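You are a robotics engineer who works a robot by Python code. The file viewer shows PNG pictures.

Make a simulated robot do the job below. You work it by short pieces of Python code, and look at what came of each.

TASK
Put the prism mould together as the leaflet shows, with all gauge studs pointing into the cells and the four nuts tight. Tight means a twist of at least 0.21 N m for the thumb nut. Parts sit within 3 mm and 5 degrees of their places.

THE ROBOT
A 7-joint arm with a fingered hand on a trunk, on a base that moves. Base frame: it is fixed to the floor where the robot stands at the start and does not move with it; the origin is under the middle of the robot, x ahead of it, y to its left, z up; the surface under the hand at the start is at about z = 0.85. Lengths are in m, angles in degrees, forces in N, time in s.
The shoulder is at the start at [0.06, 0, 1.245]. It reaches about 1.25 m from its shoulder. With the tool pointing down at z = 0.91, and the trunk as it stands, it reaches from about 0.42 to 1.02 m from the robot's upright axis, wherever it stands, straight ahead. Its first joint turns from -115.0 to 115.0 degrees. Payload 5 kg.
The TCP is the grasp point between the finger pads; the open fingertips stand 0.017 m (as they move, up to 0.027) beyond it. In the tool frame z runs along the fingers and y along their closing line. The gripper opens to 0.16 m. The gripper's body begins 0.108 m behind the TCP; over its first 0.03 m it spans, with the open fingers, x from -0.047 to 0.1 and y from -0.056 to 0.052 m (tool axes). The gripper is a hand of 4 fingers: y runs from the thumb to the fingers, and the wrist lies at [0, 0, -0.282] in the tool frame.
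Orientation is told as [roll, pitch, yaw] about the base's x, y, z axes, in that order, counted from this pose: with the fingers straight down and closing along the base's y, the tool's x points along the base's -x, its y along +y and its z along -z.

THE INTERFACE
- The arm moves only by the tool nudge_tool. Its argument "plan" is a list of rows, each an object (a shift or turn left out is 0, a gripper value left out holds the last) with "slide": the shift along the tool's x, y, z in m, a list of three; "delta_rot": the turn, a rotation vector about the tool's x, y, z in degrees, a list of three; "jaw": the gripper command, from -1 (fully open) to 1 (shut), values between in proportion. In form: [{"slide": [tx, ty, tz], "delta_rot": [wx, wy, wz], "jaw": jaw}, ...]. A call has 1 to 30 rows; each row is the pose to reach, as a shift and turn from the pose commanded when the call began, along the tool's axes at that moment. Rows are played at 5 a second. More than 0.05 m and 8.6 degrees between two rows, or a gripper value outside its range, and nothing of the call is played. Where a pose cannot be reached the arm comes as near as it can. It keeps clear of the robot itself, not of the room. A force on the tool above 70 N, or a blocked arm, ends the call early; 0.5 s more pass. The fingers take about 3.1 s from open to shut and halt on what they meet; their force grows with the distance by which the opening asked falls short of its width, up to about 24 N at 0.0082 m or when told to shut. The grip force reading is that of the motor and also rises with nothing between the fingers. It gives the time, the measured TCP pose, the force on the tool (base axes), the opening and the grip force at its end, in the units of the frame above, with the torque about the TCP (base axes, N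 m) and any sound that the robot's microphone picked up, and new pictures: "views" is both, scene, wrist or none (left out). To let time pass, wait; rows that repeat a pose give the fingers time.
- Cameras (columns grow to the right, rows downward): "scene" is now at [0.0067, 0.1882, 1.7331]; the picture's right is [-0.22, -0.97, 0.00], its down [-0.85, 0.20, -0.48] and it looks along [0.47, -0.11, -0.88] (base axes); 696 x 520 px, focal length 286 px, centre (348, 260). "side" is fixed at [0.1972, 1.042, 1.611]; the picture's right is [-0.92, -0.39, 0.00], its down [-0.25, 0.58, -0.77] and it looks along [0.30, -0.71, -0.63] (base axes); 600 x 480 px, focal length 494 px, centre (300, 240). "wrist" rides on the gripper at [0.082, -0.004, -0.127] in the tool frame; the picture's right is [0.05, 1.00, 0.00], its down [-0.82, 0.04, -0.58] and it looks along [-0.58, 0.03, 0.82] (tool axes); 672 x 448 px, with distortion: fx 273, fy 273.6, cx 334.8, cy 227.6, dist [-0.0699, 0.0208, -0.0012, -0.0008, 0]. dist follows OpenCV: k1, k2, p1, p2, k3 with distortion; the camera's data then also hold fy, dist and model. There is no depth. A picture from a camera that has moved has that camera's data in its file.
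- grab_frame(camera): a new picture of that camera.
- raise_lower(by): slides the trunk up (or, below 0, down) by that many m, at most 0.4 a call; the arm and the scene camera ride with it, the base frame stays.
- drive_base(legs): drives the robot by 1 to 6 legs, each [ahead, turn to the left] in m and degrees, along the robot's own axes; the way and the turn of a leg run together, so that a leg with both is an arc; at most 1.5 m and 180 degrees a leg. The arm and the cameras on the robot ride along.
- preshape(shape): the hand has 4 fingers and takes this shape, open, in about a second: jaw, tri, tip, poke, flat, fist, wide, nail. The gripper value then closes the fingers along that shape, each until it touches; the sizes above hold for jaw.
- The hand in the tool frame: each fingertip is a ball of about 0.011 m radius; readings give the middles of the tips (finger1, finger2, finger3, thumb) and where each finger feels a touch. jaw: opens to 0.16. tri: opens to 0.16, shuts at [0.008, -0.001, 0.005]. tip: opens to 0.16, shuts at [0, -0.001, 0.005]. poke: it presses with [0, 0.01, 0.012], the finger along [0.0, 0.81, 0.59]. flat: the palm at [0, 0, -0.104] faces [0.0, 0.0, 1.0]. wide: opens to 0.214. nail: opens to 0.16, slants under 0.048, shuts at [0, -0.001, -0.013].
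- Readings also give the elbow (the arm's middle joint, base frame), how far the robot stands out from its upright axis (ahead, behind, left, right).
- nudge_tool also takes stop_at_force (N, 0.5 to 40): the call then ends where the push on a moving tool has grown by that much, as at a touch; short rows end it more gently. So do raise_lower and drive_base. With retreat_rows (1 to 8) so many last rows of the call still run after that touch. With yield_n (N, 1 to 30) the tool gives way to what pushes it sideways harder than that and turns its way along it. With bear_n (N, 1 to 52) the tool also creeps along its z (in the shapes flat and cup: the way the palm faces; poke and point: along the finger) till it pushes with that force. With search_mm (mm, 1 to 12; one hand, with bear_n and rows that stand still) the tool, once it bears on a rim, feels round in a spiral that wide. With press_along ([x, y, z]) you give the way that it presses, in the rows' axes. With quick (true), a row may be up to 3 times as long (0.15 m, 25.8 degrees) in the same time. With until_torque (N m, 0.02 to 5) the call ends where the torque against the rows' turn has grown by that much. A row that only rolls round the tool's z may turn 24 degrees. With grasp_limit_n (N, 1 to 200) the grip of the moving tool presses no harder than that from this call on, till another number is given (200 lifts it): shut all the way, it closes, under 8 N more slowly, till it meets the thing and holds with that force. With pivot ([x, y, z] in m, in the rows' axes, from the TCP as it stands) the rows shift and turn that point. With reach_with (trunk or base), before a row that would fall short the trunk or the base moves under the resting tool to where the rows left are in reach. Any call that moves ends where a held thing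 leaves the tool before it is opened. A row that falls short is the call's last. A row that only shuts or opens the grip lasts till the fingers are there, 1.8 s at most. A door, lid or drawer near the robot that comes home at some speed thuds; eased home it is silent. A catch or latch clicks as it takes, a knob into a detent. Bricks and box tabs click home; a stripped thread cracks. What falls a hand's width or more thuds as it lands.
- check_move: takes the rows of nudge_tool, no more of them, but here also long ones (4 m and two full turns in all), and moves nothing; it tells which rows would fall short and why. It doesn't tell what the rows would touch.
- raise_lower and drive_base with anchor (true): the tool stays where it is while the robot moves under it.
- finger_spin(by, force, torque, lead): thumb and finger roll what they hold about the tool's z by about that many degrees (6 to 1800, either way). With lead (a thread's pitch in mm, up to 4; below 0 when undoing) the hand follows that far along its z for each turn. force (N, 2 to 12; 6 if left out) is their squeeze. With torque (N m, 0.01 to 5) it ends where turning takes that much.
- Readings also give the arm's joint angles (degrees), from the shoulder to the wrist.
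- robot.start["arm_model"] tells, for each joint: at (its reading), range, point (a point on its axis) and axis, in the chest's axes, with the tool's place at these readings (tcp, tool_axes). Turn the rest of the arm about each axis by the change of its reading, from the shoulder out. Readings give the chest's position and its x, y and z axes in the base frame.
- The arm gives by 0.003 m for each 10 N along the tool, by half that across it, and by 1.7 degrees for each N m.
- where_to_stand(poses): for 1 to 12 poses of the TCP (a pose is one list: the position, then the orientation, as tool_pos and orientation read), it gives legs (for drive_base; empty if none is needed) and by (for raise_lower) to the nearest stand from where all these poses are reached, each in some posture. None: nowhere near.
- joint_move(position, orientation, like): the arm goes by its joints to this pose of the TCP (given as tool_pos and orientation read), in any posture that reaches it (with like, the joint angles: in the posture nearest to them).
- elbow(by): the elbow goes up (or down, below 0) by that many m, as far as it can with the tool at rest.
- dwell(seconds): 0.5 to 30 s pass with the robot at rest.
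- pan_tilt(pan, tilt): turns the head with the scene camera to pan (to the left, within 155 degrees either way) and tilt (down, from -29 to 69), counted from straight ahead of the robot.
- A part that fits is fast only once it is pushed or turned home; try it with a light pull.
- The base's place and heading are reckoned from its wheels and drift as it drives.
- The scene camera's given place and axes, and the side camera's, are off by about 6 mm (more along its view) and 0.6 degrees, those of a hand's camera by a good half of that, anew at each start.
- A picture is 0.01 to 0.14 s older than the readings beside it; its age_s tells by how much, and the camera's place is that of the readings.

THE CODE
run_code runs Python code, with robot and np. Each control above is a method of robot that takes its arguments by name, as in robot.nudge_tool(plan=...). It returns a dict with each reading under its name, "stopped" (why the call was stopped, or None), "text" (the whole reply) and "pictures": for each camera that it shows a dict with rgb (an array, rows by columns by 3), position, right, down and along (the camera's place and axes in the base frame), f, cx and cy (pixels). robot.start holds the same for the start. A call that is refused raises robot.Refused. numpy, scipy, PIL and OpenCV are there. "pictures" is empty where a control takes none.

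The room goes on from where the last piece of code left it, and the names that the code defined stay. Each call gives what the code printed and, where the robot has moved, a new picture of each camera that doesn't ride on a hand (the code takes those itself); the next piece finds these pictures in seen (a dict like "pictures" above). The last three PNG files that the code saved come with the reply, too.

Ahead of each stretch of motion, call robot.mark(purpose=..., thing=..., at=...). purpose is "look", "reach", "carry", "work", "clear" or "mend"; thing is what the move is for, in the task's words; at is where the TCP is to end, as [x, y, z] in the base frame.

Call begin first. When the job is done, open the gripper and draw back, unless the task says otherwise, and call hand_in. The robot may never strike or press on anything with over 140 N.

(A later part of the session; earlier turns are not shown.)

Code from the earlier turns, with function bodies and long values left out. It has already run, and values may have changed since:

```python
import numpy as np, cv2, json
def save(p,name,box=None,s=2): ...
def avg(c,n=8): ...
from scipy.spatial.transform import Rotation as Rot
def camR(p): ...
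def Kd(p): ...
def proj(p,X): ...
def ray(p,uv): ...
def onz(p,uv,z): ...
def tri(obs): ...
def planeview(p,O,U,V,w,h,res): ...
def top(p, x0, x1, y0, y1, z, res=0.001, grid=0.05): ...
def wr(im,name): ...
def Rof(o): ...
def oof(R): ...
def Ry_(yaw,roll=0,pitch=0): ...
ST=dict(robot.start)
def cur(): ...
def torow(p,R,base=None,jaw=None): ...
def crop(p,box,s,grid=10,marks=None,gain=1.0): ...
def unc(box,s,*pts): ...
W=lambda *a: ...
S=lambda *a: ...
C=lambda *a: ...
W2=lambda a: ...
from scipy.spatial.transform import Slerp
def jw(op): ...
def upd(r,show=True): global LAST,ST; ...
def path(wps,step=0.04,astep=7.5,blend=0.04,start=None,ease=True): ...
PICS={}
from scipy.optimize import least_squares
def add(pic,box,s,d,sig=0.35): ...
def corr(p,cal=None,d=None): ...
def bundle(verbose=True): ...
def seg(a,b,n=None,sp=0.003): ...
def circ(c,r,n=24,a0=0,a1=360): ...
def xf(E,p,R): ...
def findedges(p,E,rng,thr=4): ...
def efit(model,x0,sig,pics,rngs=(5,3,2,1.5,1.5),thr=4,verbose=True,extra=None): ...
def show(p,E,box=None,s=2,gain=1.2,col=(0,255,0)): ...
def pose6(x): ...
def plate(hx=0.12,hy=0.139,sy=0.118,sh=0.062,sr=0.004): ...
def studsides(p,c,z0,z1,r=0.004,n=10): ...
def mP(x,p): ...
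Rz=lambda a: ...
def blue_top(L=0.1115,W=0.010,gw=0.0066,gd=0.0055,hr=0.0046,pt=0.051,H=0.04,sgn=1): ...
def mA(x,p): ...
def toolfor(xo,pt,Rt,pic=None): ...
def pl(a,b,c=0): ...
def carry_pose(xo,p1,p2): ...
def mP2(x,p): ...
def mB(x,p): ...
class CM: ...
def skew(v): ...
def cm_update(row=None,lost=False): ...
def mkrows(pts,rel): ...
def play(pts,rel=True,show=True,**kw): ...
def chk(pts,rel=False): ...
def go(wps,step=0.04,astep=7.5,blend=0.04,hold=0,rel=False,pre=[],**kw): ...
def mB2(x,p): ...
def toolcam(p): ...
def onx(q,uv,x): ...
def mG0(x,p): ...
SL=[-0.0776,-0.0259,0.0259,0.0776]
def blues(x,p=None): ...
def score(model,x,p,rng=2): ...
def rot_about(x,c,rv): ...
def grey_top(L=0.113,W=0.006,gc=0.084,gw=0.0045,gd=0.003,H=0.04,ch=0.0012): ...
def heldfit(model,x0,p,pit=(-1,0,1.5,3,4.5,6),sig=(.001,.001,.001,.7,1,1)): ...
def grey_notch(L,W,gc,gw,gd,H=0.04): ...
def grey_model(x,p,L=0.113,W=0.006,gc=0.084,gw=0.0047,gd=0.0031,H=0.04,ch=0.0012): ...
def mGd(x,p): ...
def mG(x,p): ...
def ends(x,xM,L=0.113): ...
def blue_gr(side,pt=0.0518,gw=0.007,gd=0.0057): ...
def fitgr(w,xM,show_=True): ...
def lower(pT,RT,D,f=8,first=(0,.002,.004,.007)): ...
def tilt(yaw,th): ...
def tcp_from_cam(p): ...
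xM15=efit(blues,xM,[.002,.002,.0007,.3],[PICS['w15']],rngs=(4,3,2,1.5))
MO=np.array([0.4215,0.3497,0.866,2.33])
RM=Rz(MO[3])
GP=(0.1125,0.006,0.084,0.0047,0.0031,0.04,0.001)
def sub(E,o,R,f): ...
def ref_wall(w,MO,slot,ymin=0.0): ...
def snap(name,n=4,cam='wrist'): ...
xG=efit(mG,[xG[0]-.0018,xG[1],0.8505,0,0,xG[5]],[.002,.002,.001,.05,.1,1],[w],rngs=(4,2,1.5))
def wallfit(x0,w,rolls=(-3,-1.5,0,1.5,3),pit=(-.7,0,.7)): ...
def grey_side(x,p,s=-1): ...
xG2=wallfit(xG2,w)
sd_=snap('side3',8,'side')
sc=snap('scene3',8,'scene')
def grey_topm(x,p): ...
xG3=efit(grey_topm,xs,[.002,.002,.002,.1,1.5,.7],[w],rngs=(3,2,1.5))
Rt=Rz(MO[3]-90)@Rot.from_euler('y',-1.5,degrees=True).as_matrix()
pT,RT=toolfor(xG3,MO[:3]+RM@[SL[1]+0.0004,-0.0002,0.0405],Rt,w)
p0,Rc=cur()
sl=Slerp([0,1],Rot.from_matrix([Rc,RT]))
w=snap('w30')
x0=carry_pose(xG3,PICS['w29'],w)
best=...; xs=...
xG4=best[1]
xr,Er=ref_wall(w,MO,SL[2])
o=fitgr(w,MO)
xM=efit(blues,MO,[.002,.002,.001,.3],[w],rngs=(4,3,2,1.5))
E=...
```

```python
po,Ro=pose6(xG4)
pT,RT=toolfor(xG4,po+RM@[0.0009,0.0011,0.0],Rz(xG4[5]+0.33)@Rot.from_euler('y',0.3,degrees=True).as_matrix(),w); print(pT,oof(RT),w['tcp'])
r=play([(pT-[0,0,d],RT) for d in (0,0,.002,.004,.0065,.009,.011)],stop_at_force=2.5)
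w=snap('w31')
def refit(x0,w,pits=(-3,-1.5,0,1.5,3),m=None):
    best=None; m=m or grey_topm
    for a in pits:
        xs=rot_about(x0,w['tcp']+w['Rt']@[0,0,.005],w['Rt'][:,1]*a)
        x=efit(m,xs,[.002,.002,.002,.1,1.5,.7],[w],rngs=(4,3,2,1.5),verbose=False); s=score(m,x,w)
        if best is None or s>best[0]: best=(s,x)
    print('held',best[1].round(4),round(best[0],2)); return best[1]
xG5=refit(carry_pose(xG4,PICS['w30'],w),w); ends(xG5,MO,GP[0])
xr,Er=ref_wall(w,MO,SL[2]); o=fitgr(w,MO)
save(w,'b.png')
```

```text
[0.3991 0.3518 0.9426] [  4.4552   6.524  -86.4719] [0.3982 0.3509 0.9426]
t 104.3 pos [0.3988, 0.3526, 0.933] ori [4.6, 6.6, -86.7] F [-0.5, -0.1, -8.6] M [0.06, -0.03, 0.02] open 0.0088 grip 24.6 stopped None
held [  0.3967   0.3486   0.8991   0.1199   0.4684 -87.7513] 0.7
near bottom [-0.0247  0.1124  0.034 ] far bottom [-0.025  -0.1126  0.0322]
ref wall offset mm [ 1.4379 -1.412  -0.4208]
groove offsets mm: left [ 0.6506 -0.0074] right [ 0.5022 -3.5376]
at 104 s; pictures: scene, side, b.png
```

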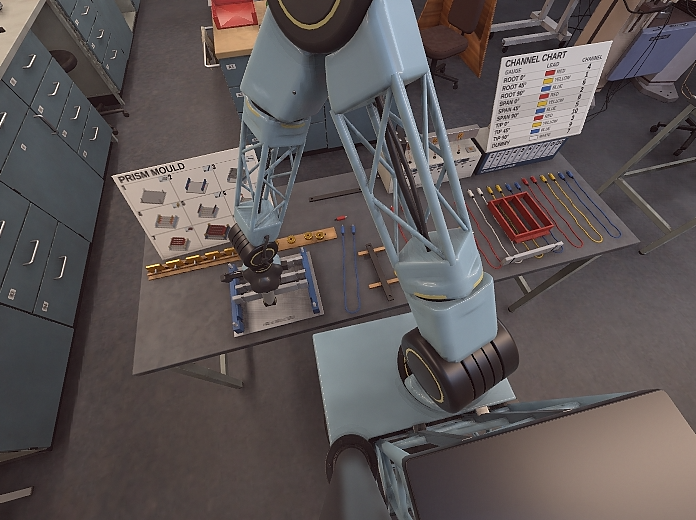

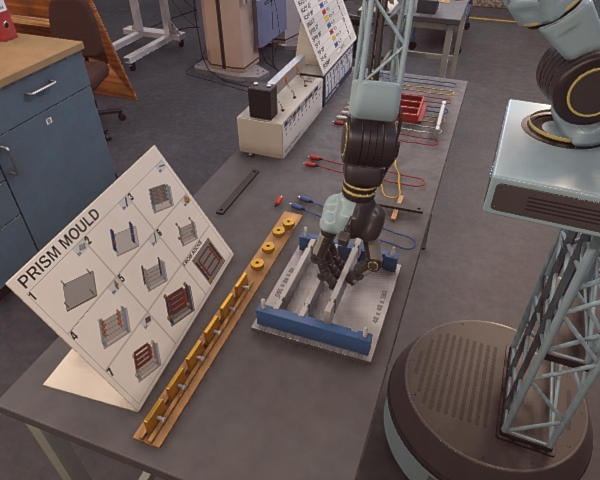

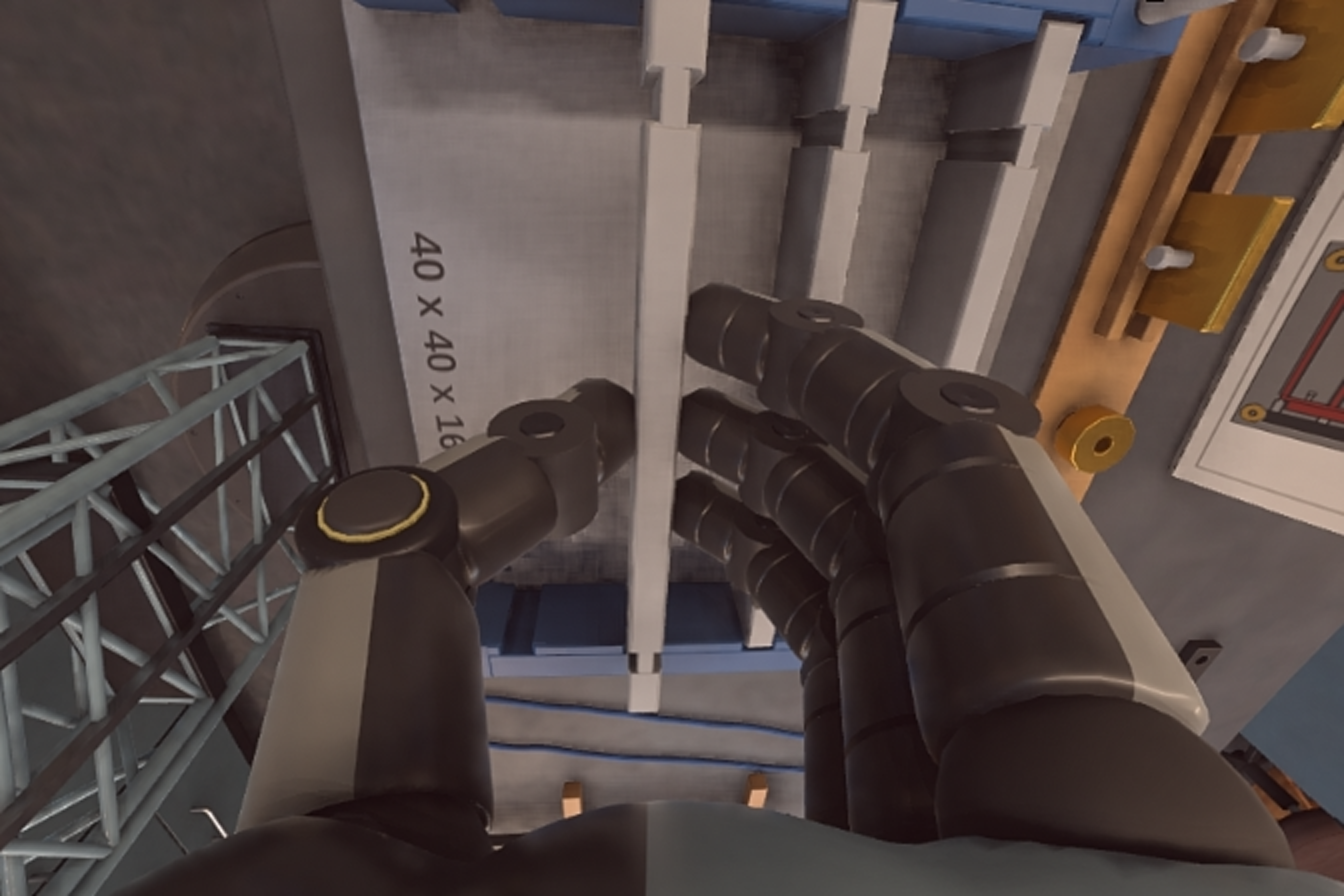

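```python
robot.mark(purpose='carry',thing='third grey partition wall',at=[0.399,0.3526,0.9])
p0,Rc=cur()
r=lower(p0-[0,0,.003],Rc,0.0305,9,first=(0,.004))
w=snap('w32'); save(w,'b.png'); print(r.get('touch'))
xG6=refit(carry_pose(xG5,PICS['w31'],w),w); ends(xG6,MO,GP[0])
```

```text
t 107.0 pos [0.3995, 0.3533, 0.8997] ori [4.6, 6.3, -86.6] F [-1.4, -0.7, -7.1] M [-0.03, 0.01, 0.05] open 0.0089 grip 24.0 stopped stopped in row 10: the force on the tool changed by as much as was asked; the commanded pose now lies on the row's line, as far along as the tool got
sank 0.0306 of 0.0305
[[0.0307, 0.0019, 0.0053], [-0.0001, 0.0014, 0.0053], [-0.0299, 0.0008, 0.0048], [-0.0004, -0.0106, 0.0035]]
held [  0.3966   0.3496   0.8654   0.1931   0.1065 -87.8466] 0.66
near bottom [-0.0245  0.1134 -0.0004] far bottom [-0.0252 -0.1116 -0.0008]
at 107 s; pictures: scene, side, b.png
```

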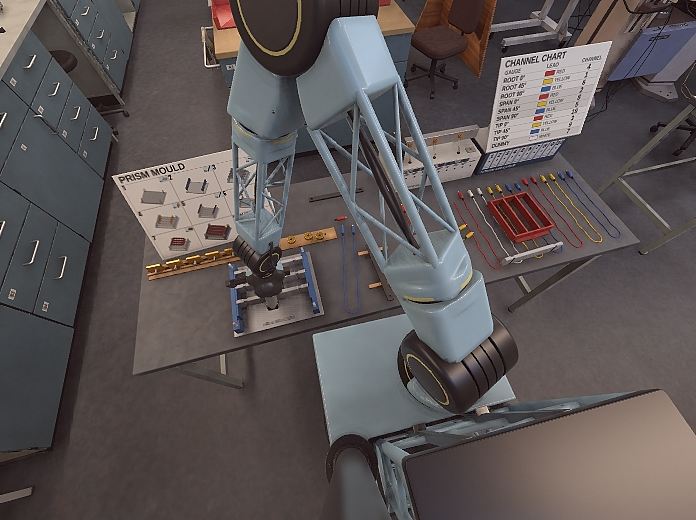

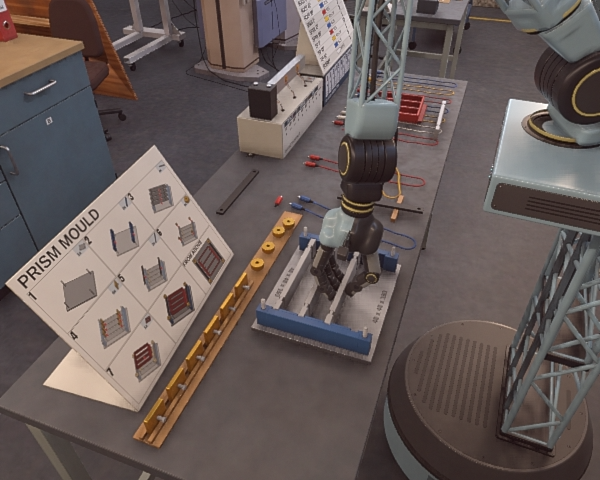

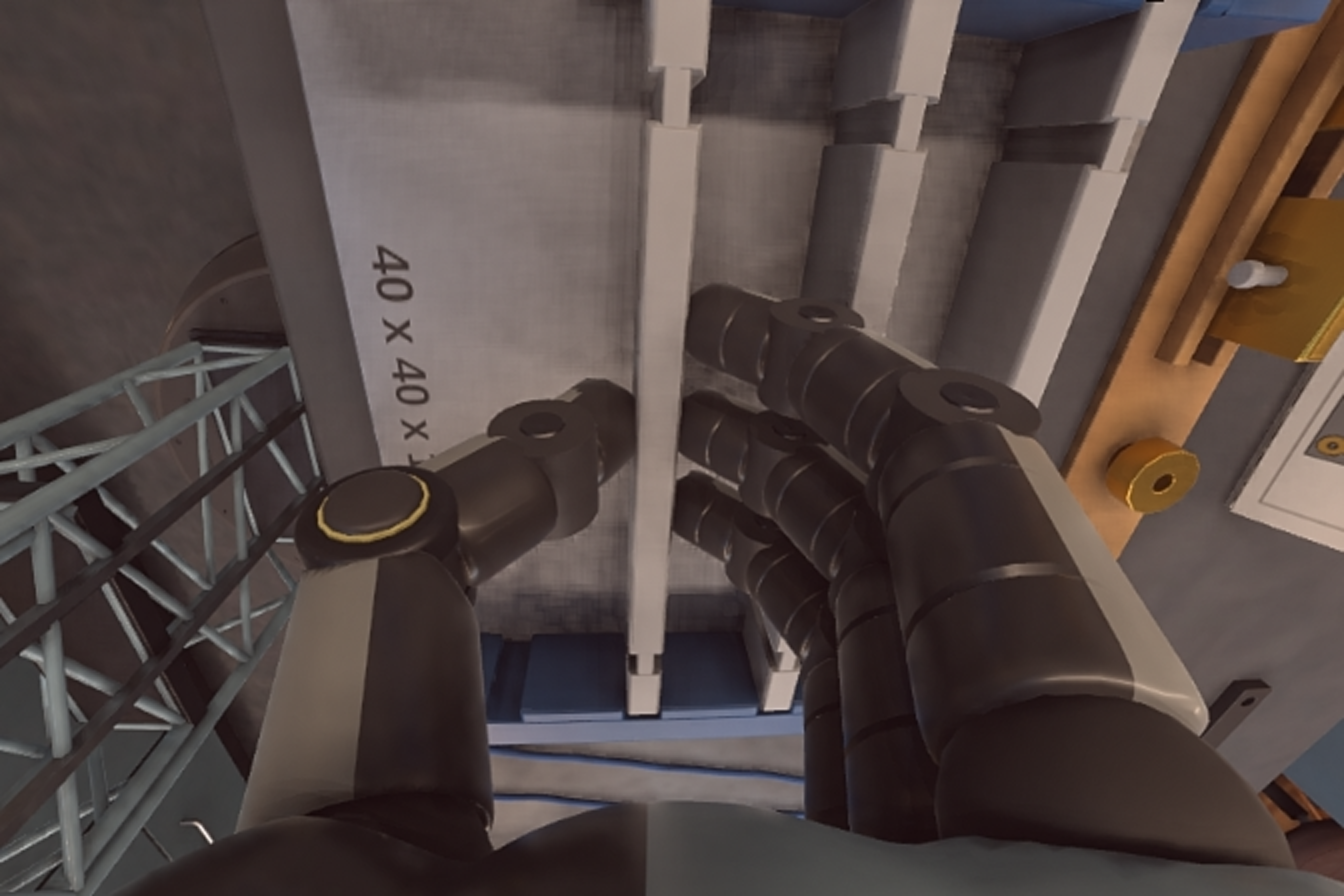

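```python
p0,Rc=cur()
robot.mark(purpose='clear',thing='third grey partition wall',at=[float(p0[0]),float(p0[1]),0.97])
play([(p0,Rc,0.021)])
RG=Rof([4.2,6,-85.7]); g=np.array([0.359,-0.5415,0.8845])+Ry_(-85.7)@[0.003,0.002,0]
robot.mark(purpose='reach',thing='fourth grey partition wall',at=g.tolist())
r=go([(p0+[0,0,0.08],Rc),([0.52,-0.06,0.98],RG,0.028),(g+[0,0,0.085],RG),(g+[0,0,0.04],RG)],step=0.044,blend=0.12)
w=snap('w33'); save(w,'a.png')
xG=efit(grey_topm,[0.359,-0.5415,0.851,0,0,-85.7],[.003,.003,.001,.05,.2,1],[w],rngs=(8,5,3,2,1.5))
wr(show(w,grey_topm(xG,w),(280,0,400,330),3.5),'b.png'); print(w['Rt'].T@(xG[:3]-w['tcp']))
```

```text
t 108.5 pos [0.3973, 0.3518, 0.9] ori [4.6, 6.4, -86.9] F [-5.1, 0.3, 1.7] M [-0.05, -0.1, -0.15] open 0.0233 grip 0.0 stopped None
NOT MOVED: would fall short: row 23, 24, 25, 26, 27, 28, 29, 30 (row 23: the arm would meet the robot's body; short by 0.004 m and 0.0 degrees; another posture of the arm reaches the last pose; with reach_with the robot looks for a place from which the rows are in reach)
Traceback (most recent call last):
  File "code57", line 7, in <module>
    r=go([(p0+[0,0,0.08],Rc),([0.52,-0.06,0.98],RG,0.028),(g+[0,0,0.085],RG),(g+[0,0,0.04],RG)],step=0.044,blend=0.12)
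  File "code20", line 41, in go
    if 'every row' not in c: print('NOT MOVED:',c); raise RuntimeError(c)
                                                    ^^^^^^^^^^^^^^^^^^^^^
RuntimeError: would fall short: row 23, 24, 25, 26, 27, 28, 29, 30 (row 23: the arm would meet the robot's body; short by 0.004 m and 0.0 degrees; another posture of the arm reaches the last pose; with reach_with the robot looks for a place from which the rows are in reach)
at 108 s; pictures: scene, side
```

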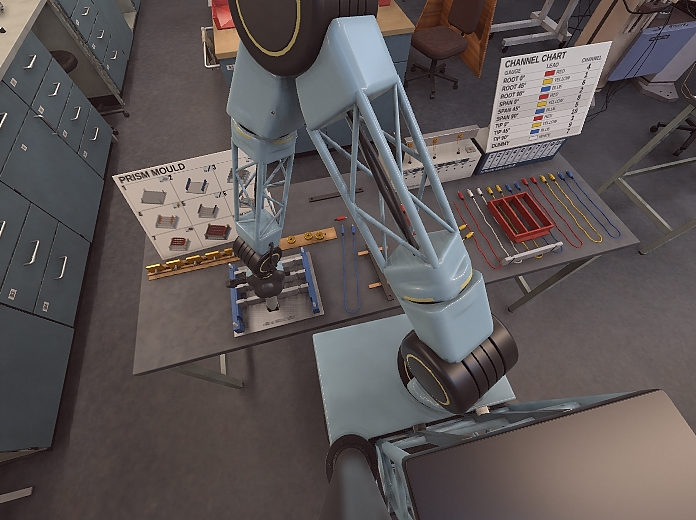

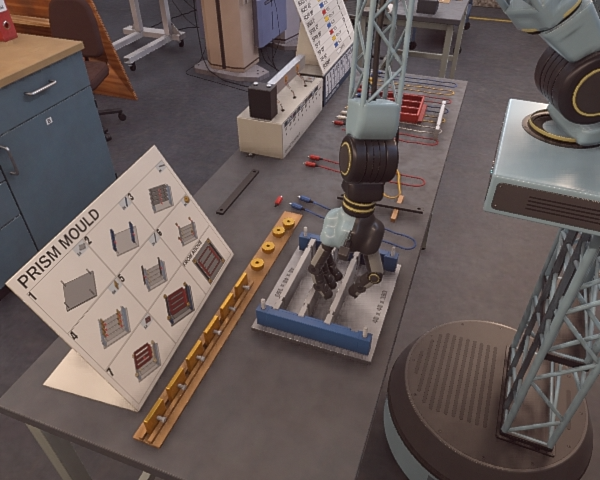

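```python
p0,Rc=cur()
def tryp(wps,**k):
    pts=path(wps,k.get('step',0.044),7.5,k.get('blend',0.1),start=(CM.p,CM.R)); t=robot.check_move(plan=mkrows([pts[i][:2] for i in np.unique(np.linspace(0,len(pts)-1,min(30,len(pts))).round().astype(int))],False))['text']; print(len(pts),t.split('\n')[0][:260])
up=(p0+[-0.002,0,0.08],Rc)
for R_ in [RG,Ry_(-85.7),Rof([4.2,0,-85.7])]:
    tryp([up,([0.58,-0.05,0.98],R_),([0.52,-0.42,0.98],R_),(g+[0,0,0.085],R_),(g,R_)])
    tryp([up,([0.65,-0.05,0.98],R_),([0.58,-0.5,0.98],R_),(g+[0,0,0.085],R_),(g,R_)])
print(ST['joint angles'])
```

```text
31 would fall short: row 23, 24, 25, 26, 27, 28, 29, 30 (row 23: joint 7 at its end (1 is at the shoulder); short by 0.022 m and 0.0 degrees; another posture of the arm reaches the last pose; with reach_with the robot looks for a place from which the rows are in 
35 would fall short: row 22, 23, 24, 25, 26, 27, 28, 29, 30 (row 22: joint 7 at its end (1 is at the shoulder); short by 0.058 m and 0.0 degrees; another posture of the arm reaches the last pose; with reach_with the robot looks for a place from which the rows are
31 would fall short: row 24, 25, 26, 27, 28, 29, 30 (row 24: joint 7 at its end (1 is at the shoulder); short by 0.026 m and 0.0 degrees; another posture of the arm reaches the last pose; with reach_with the robot looks for a place from which the rows are in reac
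35 would fall short: row 22, 23, 24, 25, 26, 27, 28, 29, 30 (row 22: joint 7 at its end (1 is at the shoulder); short by 0.027 m and 0.0 degrees; another posture of the arm reaches the last pose; with reach_with the robot looks for a place from which the rows are
31 would fall short: row 24, 25, 26, 27, 28, 29, 30 (row 24: joint 7 at its end (1 is at the shoulder); short by 0.031 m and 0.0 degrees; another posture of the arm reaches the last pose; with reach_with the robot looks for a place from which the rows are in reac
35 would fall short: row 22, 23, 24, 25, 26, 27, 28, 29, 30 (row 22: joint 7 at its end (1 is at the shoulder); short by 0.028 m and 0.0 degrees; another posture of the arm reaches the last pose; with reach_with the robot looks for a place from which the rows are
[-23.3, 39.4, 24.7, 134.0, 96.1, -13.4, -58.3]
at 108 s; pictures: scene, side
```

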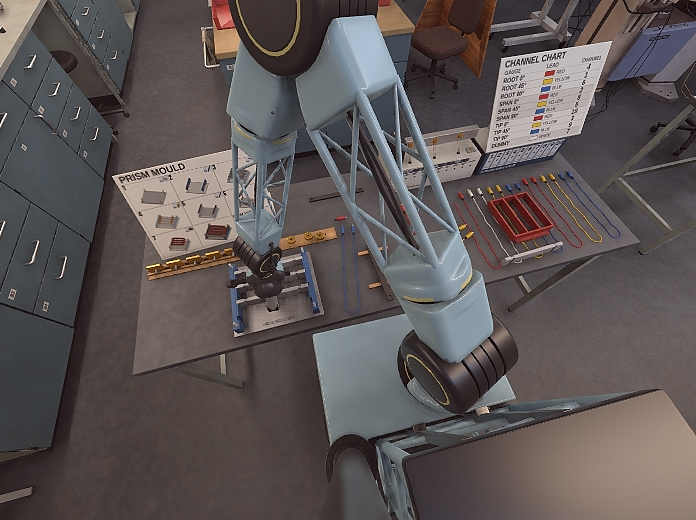

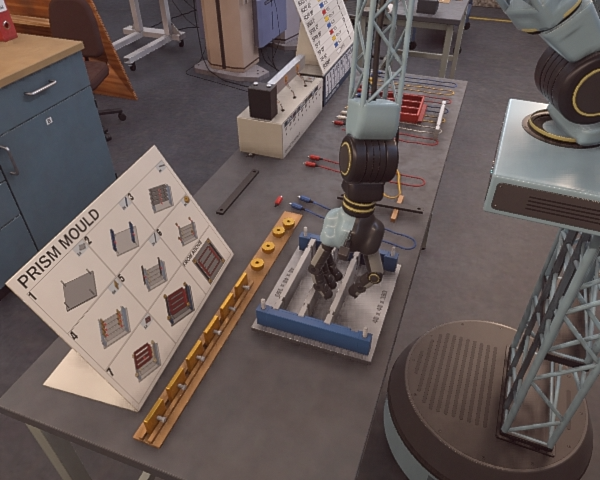

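```python
AM=robot.start['arm_model']
def fk(q,dz=0):
    T=np.eye(4); P_=[]
    for i in range(7):
        a=np.array(AM['axis'][i]);a=a/np.linalg.norm(a);pt=np.array(AM['point'][i]); R=Rot.from_rotvec(a*np.radians(q[i]-AM['at'][i])).as_matrix()
        P_.append(T[:3,:3]@pt+T[:3,3]+[0,0,1.245+dz])
        M=np.eye(4);M[:3,:3]=R;M[:3,3]=pt-R@pt; T=T@M
    return T[:3,:3]@AM['tcp']+T[:3,3]+[0,0,1.245+dz],T[:3,:3]@np.array(AM['tool_axes']).T,P_
def ik(p,R,q0,dz=0,j3=20):
    f=lambda q: np.r_[(fk(q,dz)[0]-p)*1000,Rot.from_matrix(fk(q,dz)[1]@R.T).as_rotvec(degrees=True)*5,(q[2]-j3)*0.1]
    s=least_squares(f,q0); return s.x.round(0),round(s.cost,1)
print(fk(ST['joint angles'])[0],ST['tool_pos'])
for dz in(0,-0.08,-0.13):
    print(dz)
    for nm,p,o_ in [('slot1',[.345,.35,.9],[4,6,-88]),('NRnut',[.326,.228,.93],[0,0,-90]),('plateR',[.373,.264,.91],[0,0,-178]),('plate6',[.6,.73,.89],[0,0,-90]),('G4',[.36,-.54,.885],[4,6,-86])]:
        az=np.degrees(np.arctan2(p[1],p[0]-.06)); print('  ',nm,ik(np.array(p),Rof(o_),[-az+10,35,20,125,-20,25,az-90-o_[2]],dz))
q=PICS['scene0']
for uv in[(313,335),(329,445),(513,400)]:
    print(uv,[onz(q,uv,z) for z in(1.12,1.145)])
print(tri([(q,(313,335)),(PICS['side0'],(492,178))]))
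v=ray(PICS['side0'],(484,212)); c=tri([(q,(313,335)),(PICS['side0'],(492,178))])[0]; print(PICS['side0']['position']+v*(c[1]-PICS['side0']['position'][1])/v[1])
```

```text
[0.3975 0.3526 0.8952] [0.3973, 0.3518, 0.9]
0
   slot1 (array([-32.,  36.,  20., 139., -93.,  10., 138.]), np.float64(0.0))
   NRnut (array([-22.,  29.,  20., 148., -65.,  11., 104.]), np.float64(0.0))
   plateR (array([-22.,  34.,  20., 140., -56.,  13., 182.]), np.float64(0.0))
   plate6 (array([-46.,  73.,  20.,  48., -22.,  62.,  63.]), np.float64(0.0))
   G4 (array([ 79.,  49.,  20., 107., -17.,  32., -54.]), np.float64(0.0))
-0.08
   slot1 (array([-32.,  25.,  20., 139., -35.,  12.,  82.]), np.float64(0.0))
   NRnut (array([-22.,  16.,  20., 147., -17.,  19.,  57.]), np.float64(0.0))
   plateR (array([-22.,  23.,  20., 140., -22.,  20., 150.]), np.float64(0.0))
   plate6 (array([-46.,  67.,  20.,  49., -20.,  66.,  62.]), np.float64(0.0))
   G4 (array([ 79.,  41.,  20., 108., -11.,  38., -58.]), np.float64(0.0))
-0.13
   slot1 (array([-32.,  18.,  20., 139., -16.,  18.,  64.]), np.float64(0.0))
   NRnut (array([-22.,   8.,  20., 146.,  -6.,  27.,  47.]), np.float64(0.0))
   plateR (array([-22.,  16.,  20., 139., -12.,  27., 140.]), np.float64(0.0))
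   plate6 (array([-46.,  64.,  20.,  49., -19.,  69.,  62.]), np.float64(0.0))
   G4 (array([ 79.,  36.,  20., 107.,  -8.,  42., -60.]), np.float64(0.0))
(313, 335) [array([0.1769, 0.231 , 1.12  ]), array([0.1701, 0.2294, 1.145 ])]
(329, 445) [array([-0.0256,  0.235 ,  1.12  ]), array([-0.0242,  0.2332,  1.145 ])]
(513, 400) [array([-0.0318, -0.1248,  1.12  ]), array([-0.0301, -0.112 ,  1.145 ])]
(array([0.1726, 0.2297, 1.1379]), [array([-0. , -0.3]), array([0.3, 0.1])])
[0.1702 0.2297 1.0647]
at 108 s; pictures: none, as the robot has not moved
```

```python
robot.mark(purpose='clear',thing='third grey partition wall',at=[0.41,0.35,1.02])
p0,Rc=cur()
r=go([(p0+[-0.001,0,0.04],Rc),(p0+[0.015,0,0.125],Rc,0.028)],step=0.035,rel=True)
robot.mark(purpose='reach',thing='fourth grey partition wall',at=g.tolist())
r=upd(robot.joint_move(position=(g+[0,0,0.175]).tolist(),orientation=[4.2,6,-85.7],like=[75,35,15,110,-12,42,-58])); print(r['joint angles'])
assert not r['stopped'] and np.linalg.norm(np.array(r['tool_pos'])-g-[0,0,.175])<0.005
r=upd(robot.raise_lower(by=-0.12)); print(r['text'])
CM.p,CM.R=cur(); CM.P=np.diag([.001**2]*3+[np.radians(.3)**2]*3)
w=snap('w33'); save(w,'a.png')
xG=efit(grey_topm,[0.359,-0.5415,0.851,0,0,-85.7],[.003,.003,.001,.05,.2,1],[w],rngs=(8,5,3,2,1.5))
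wr(show(w,grey_topm(xG,w),(280,0,400,330),3.5),'b.png'); print(w['Rt'].T@(xG[:3]-w['tcp']))
```

```text
t 110.0 pos [0.4136, 0.3523, 1.0245] ori [4.3, 6.5, -86.3] F [0.0, -0.1, -0.4] M [0.01, -0.03, -0.02] open 0.0271 grip 0.0 stopped None
t 116.9 pos [0.3603, -0.5392, 1.0594] ori [4.3, 6.2, -85.7] F [0.7, -0.3, -0.6] M [-0.05, 0.04, 0.01] open 0.0272 grip 0.1 stopped None
[79.7, 32.9, 20.6, 106.9, -6.4, 45.9, -61.3]
t 119.0 pos [0.361, -0.5391, 0.9389] ori [4.3, 6.1, -85.7] F [0.1, 0.1, 0.3] M [0.03, 0.03, -0.01] open 0.0272 grip 0.0 stopped None
clock: 119.0
tool_pos: [0.361, -0.5391, 0.9389]
orientation: [4.3, 6.1, -85.7]
wrist_force: [0.1, 0.1, 0.3]
moment: [0.03, 0.03, -0.01]
opening: 0.0272
gripper_force: 0.0
shape: jaw
fingertips: [[0.0309, 0.0239, 0.0076], [0.0002, 0.0247, 0.0061], [-0.0297, 0.0249, 0.0071], [0.0008, -0.025, 0.0041]]
joint angles: [80.0, 33.0, 21.0, 106.9, -6.8, 45.8, -61.0]
elbow: [0.1286, -0.2999, 1.5271]
trunk travel left (down, up): [-0.485, 0.505]
robot x, y, heading: [0.0, 0.0053, 0.0]
stands out: [0.434, 0.31, 0.35, 0.64]
chest position: [-0.0007, -0.001, 1.1315]
chest axes: [[1.0, 0.0, -0.0001], [0.0, 1.0, 0.0003], [0.0001, -0.0003, 1.0]]
head pan, tilt: [-12.9, 61.1]
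fit [  0.3613  -0.5413   0.8514   0.0002  -0.0267 -85.6441] 
 sd [0.0001 0.0001 0.0003 0.05   0.1765 0.0409] n 155 med 0.24 inl 0.79
[-0.0116 -0.007   0.0874]
at 119 s; pictures: scene, side, a.png, b.png
```

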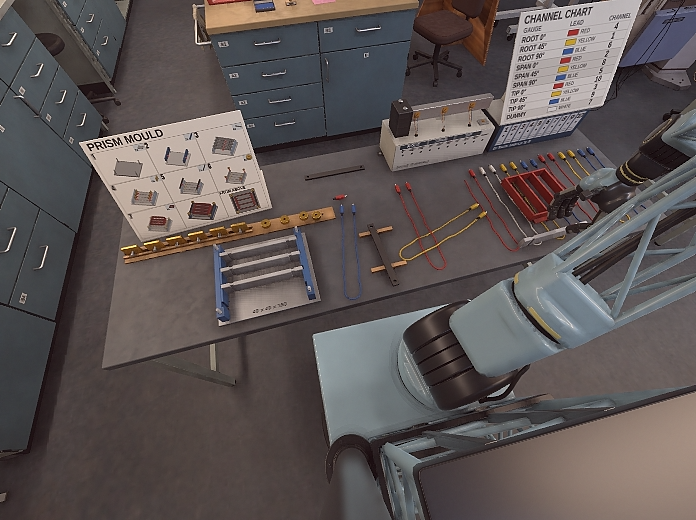

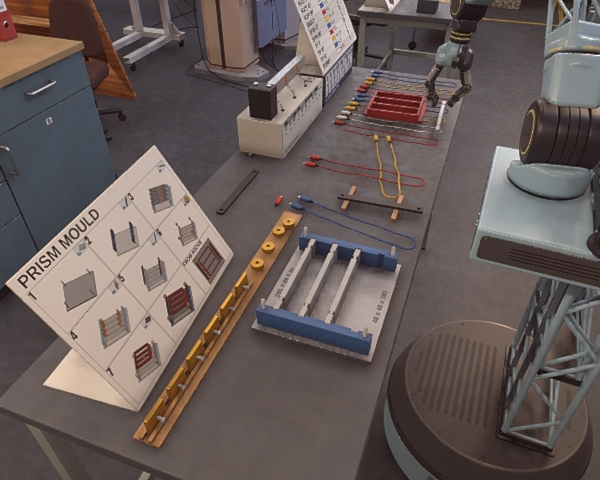

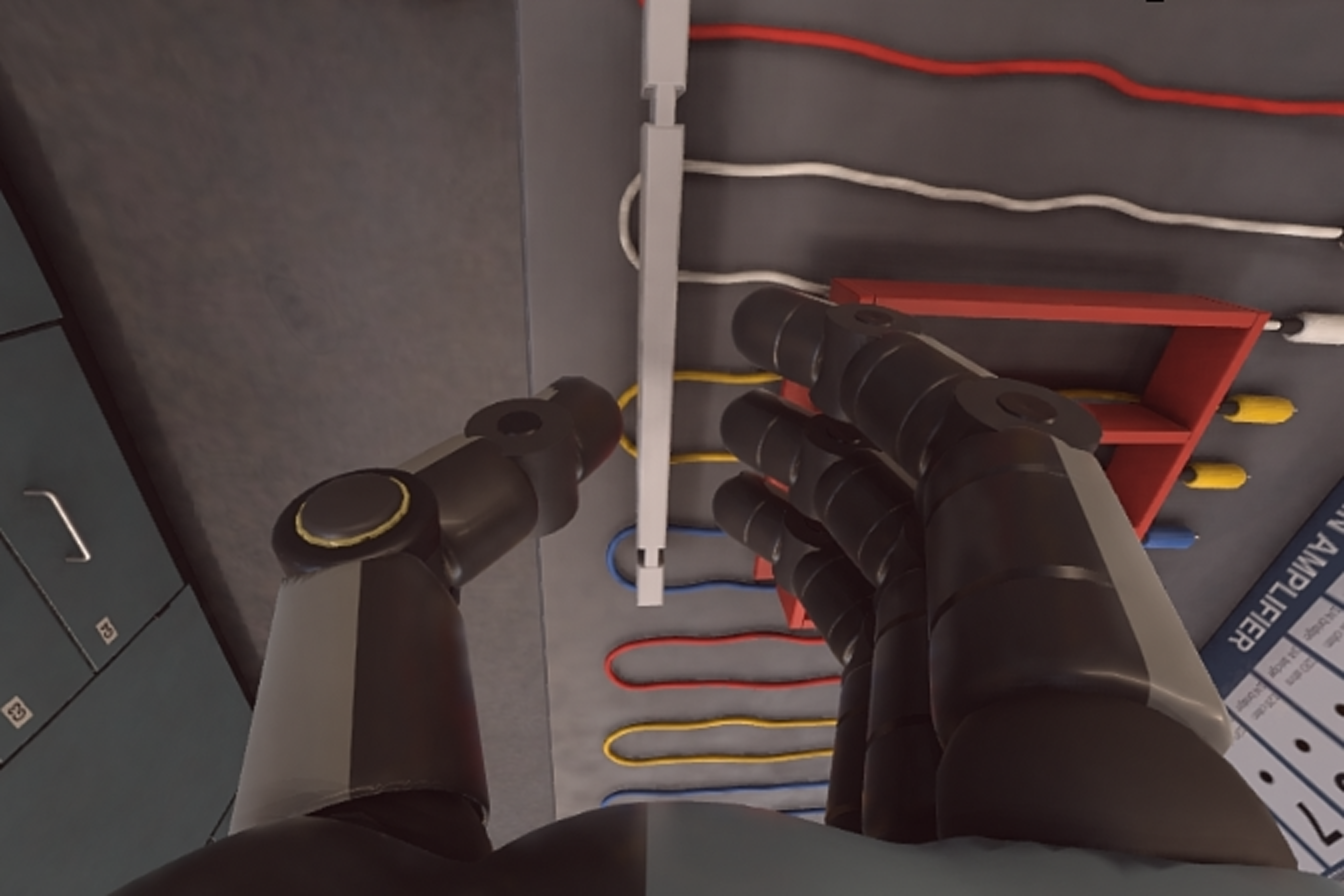

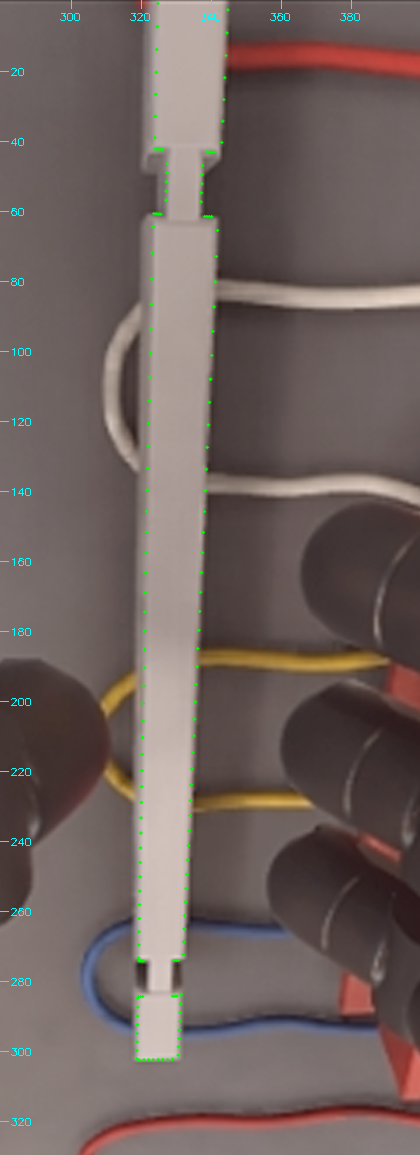

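```python
RG=Rof([4.2,6,xG[5]]); g=np.r_[xG[:2],0.8858]+Ry_(xG[5])@[0.002,0.001,0]
r=play(path([(g,RG,0.026)],step=0.02)+[(g,RG,0.0),(g,RG,0.0),(g,RG,0.0)]); print(r['fingertips'],r.get('touch'))
w=snap('w34')
xG1=efit(grey_side,xG,[.002,.002,.001,1,.2,1],[w],rngs=(4,2,1.5))
assert 0.004<r['opening']<0.014
pT,RT=toolfor(xG1,MO[:3]+RM@[SL[0]+0.0007,-0.0002,0.049],Rz(MO[3]-90),w); print(pT,oof(RT))
robot.mark(purpose='carry',thing='fourth grey partition wall',at=(pT-[0,0,.049]).tolist())
p0,Rc=cur()
r=go([(p0+[0,0,0.10],Rc),([0.51,-0.2,0.99],RT),([0.49,0.14,0.99],RT),(pT+[0,0,0.045],RT),(pT,RT)],step=0.042,blend=0.1)
print(r['joint angles'])
w=snap('w35'); save(w,'a.png'); print(r['fingertips'],r.get('touch'))
xG2=wallfit(refit(carry_pose(xG1,PICS['w34'],w),w,(-1,0,1,2)),w); ends(xG2,MO,GP[0])
xr,Er=ref_wall(w,MO,SL[1]); o=fitgr(w,MO)
E=np.vstack([grey_side(xG2,w),Er,o[-1][1],o[1][1]])
wr(np.vstack([show(w,E,(300,0,460,90),7.5),show(w,E,(260,270,420,360),7.5)]),'b.png')
```

```text
t 121.7 pos [0.3608, -0.5389, 0.8846] ori [4.4, 6.1, -85.5] F [-0.1, 1.1, 0.5] M [-0.05, -0.03, 0.06] open 0.0053 grip 23.8 stopped None
[[0.03, 0.0118, 0.0065], [0.0005, 0.0117, 0.0055], [-0.0299, 0.0121, 0.0073], [-0.0004, -0.0167, 0.0039]] [[0.0303, 0.0037, 0.0055], [0.0002, 0.004, 0.0051], [-0.0301, 0.0041, 0.006], [0.0001, -0.0074, 0.0052]]
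fit [  0.3608  -0.542    0.8519   0.4143   0.0267 -85.7577] 
 sd [0.0001 0.0001 0.0003 0.124  0.1603 0.0349] n 179 med 0.3 inl 0.73
[0.3449 0.349  0.9491] [  3.9007   6.085  -87.6308]
t 125.7 pos [0.5056, -0.1115, 0.9891] ori [3.7, 5.8, -88.0] F [1.0, -0.6, -7.6] M [0.0, -0.04, -0.03] open 0.0051 grip 24.4 stopped None
t 129.7 pos [0.3469, 0.3499, 0.9621] ori [3.5, 6.1, -87.5] F [1.3, 0.7, -0.9] M [-0.04, 0.0, 0.01] open 0.0001 grip 23.8 stopped stopped in row 17: the held thing left the tool; the commanded pose is now the measured one
[-12.7, 14.2, 40.5, 137.3, -18.4, 25.9, 65.6]
[[0.0299, -0.0006, 0.0017], [0.0005, 0.0117, 0.0055], [-0.0297, -0.0037, 0.0011], [0.0001, -0.0064, -0.0005]] None
held [  0.3434   0.3476   0.9236  -0.2625  -1.4515 -88.6013] 0.2
held [  0.3437   0.3476   0.923    0.2274  -1.7494 -88.68  ] score 0.19
near bottom [-0.0758  0.1135  0.0536] far bottom [-0.0798 -0.1114  0.0604]
ref wall offset mm [ 2.1186 -0.1764 -0.0047]
groove offsets mm: left [0.4778 0.7946] right [ 1.8775 -0.2471]
at 130 s; pictures: scene, side, a.png, b.png
```

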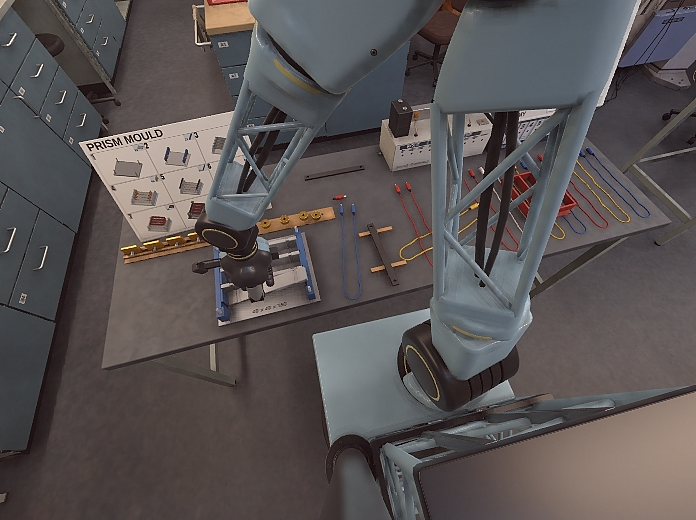

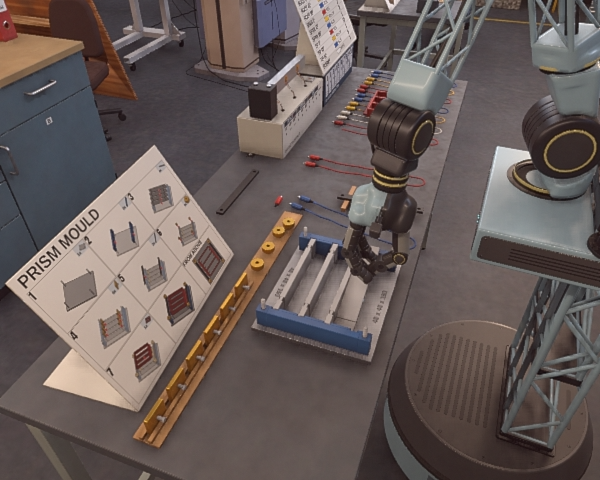

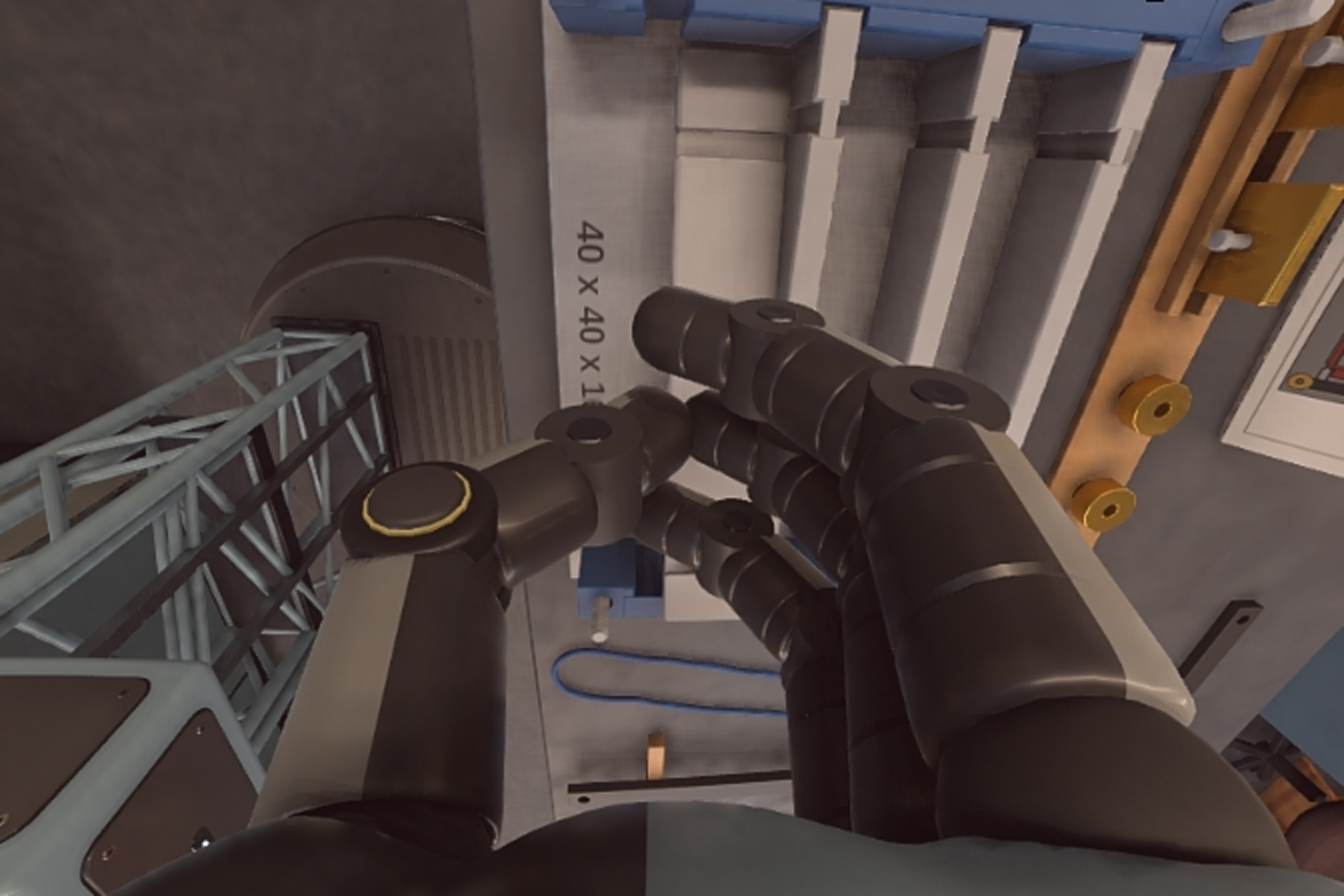

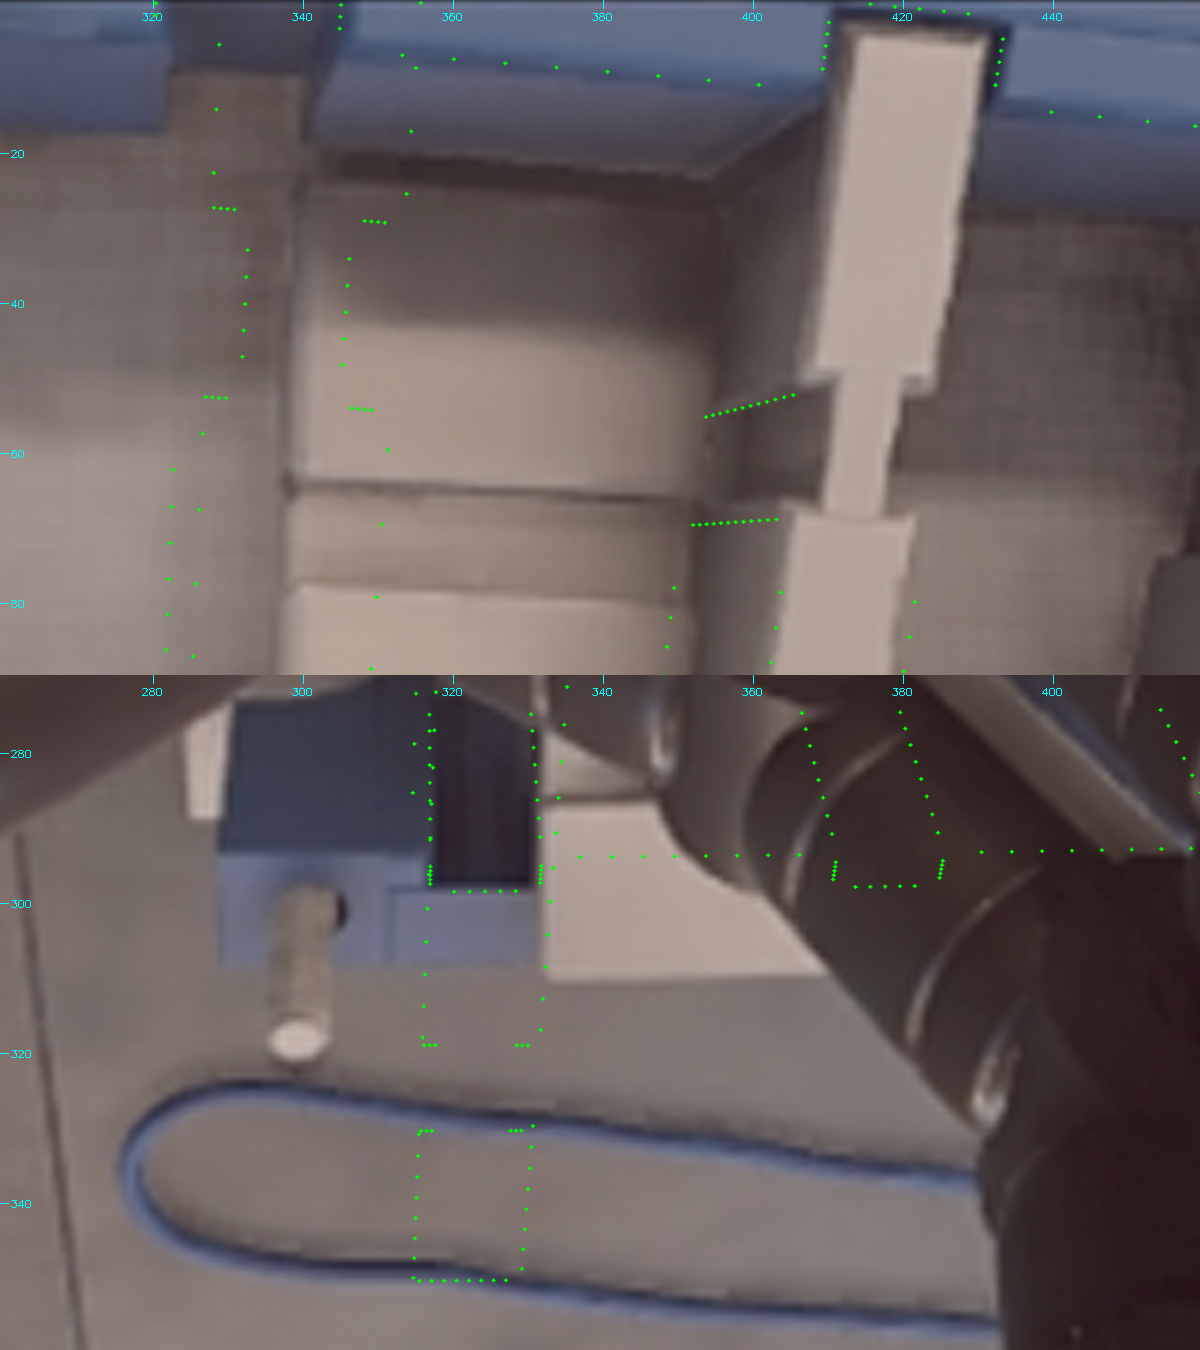

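```python
print(LAST['text'])
sd_=snap('side4',8,'side'); sc=snap('scene4',8,'scene')
# flat wall: origin = middle of its lower back edge, x along the wall toward -y of the mould, y toward +x of the mould
def flat(x,p):
    L=0.1125;T=0.012;gc=0.084;gw=0.0045
    E=[seg([-L,-.04,T-.001],[-0.02,-.04,T-.001],30),seg([0.085,-.04,T-.001],[L,-.04,T-.001],10),seg([-L,-.039,T-.001],[-L,-.001,T-.001],10),seg([L-.001,-.039,T],[L-.001,-.015,T],10),
       seg([-gc-gw,-.039,T-.001],[-gc-gw,-.001,T-.001],10),seg([-gc+gw,-.039,T-.001],[-gc+gw,-.001,T-.001],10),seg([gc+gw,-.039,T],[gc+gw,-.028,T],5),seg([-.075,0,T-.001],[-0.02,0,T-.001],15)]
    return xf(np.vstack(E),*pose6(x))
xM=efit(blues,MO,[.002,.002,.001,.3],[w],rngs=(4,3,2,1.5))
x0=[*(xM[:3]+Rz(xM[3])@[-0.032,-0.007,0.0207]),0,-10.6,xM[3]-90]
xF=efit(flat,x0,[.002,.003,.001,.5,.3,.5],[w],rngs=(6,4,2,1.5))
print('in mould frame',Rz(xM[3]).T@(xF[:3]-xM[:3])); ends(xF,xM,0.1125)
wr(show(w,flat(xF,w),(260,0,460,330),4),'a.png')
wr(np.hstack([show(sd_,flat(xF,w),(290,225,400,365),6),show(sc,flat(xF,w),(205,220,325,330),7)[:770].repeat(1,0)[np.r_[0:770,[769]*70]]]),'b.png')
save(PICS['w34'],'c.png')
```

```text
clock: 129.7
tool_pos: [0.3469, 0.3499, 0.9621]
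orientation: [3.5, 6.1, -87.5]
wrist_force: [1.3, 0.7, -0.9]
moment: [-0.04, 0.0, 0.01]
opening: 0.0001
gripper_force: 23.8
shape: jaw
fingertips: [[0.0299, -0.0006, 0.0017], [0.0005, 0.0117, 0.0055], [-0.0297, -0.0037, 0.0011], [0.0001, -0.0064, -0.0005]]
joint angles: [-12.7, 14.2, 40.5, 137.3, -18.4, 25.9, 65.6]
elbow: [0.2039, 0.0598, 1.6063]
joints allow a turn about the tool's z of: [140.0, -290.0]
trunk travel left (down, up): [-0.486, 0.504]
robot x, y, heading: [-0.0001, 0.0053, 0.0]
stands out: [0.409, 0.31, 0.44, 0.35]
chest position: [0.0011, 0.0011, 1.1299]
chest axes: [[1.0, 0.0001, -0.0008], [-0.0001, 1.0, -0.0007], [0.0008, 0.0007, 1.0]]
head pan, tilt: [-12.9, 61.1]
stopped in row 17: the held thing left the tool; the commanded pose is now the measured one
fit [0.4226 0.35   0.8656 2.5472] 
 sd [0.0001 0.0001 0.0001 0.0312] n 166 med 0.59 inl 0.52
fit [  0.3914   0.3405   0.8868  -0.3687 -10.7258 -87.2891] 
 sd [0.0001 0.0001 0.0003 0.4483 0.2196 0.0728] n 92 med 0.36 inl 0.73
in mould frame [-0.0316 -0.0081  0.0213]
near bottom [-0.0319  0.1024  0.0003] far bottom [-0.0313 -0.1186  0.0422]
at 130 s; pictures: a.png, b.png, c.png
```

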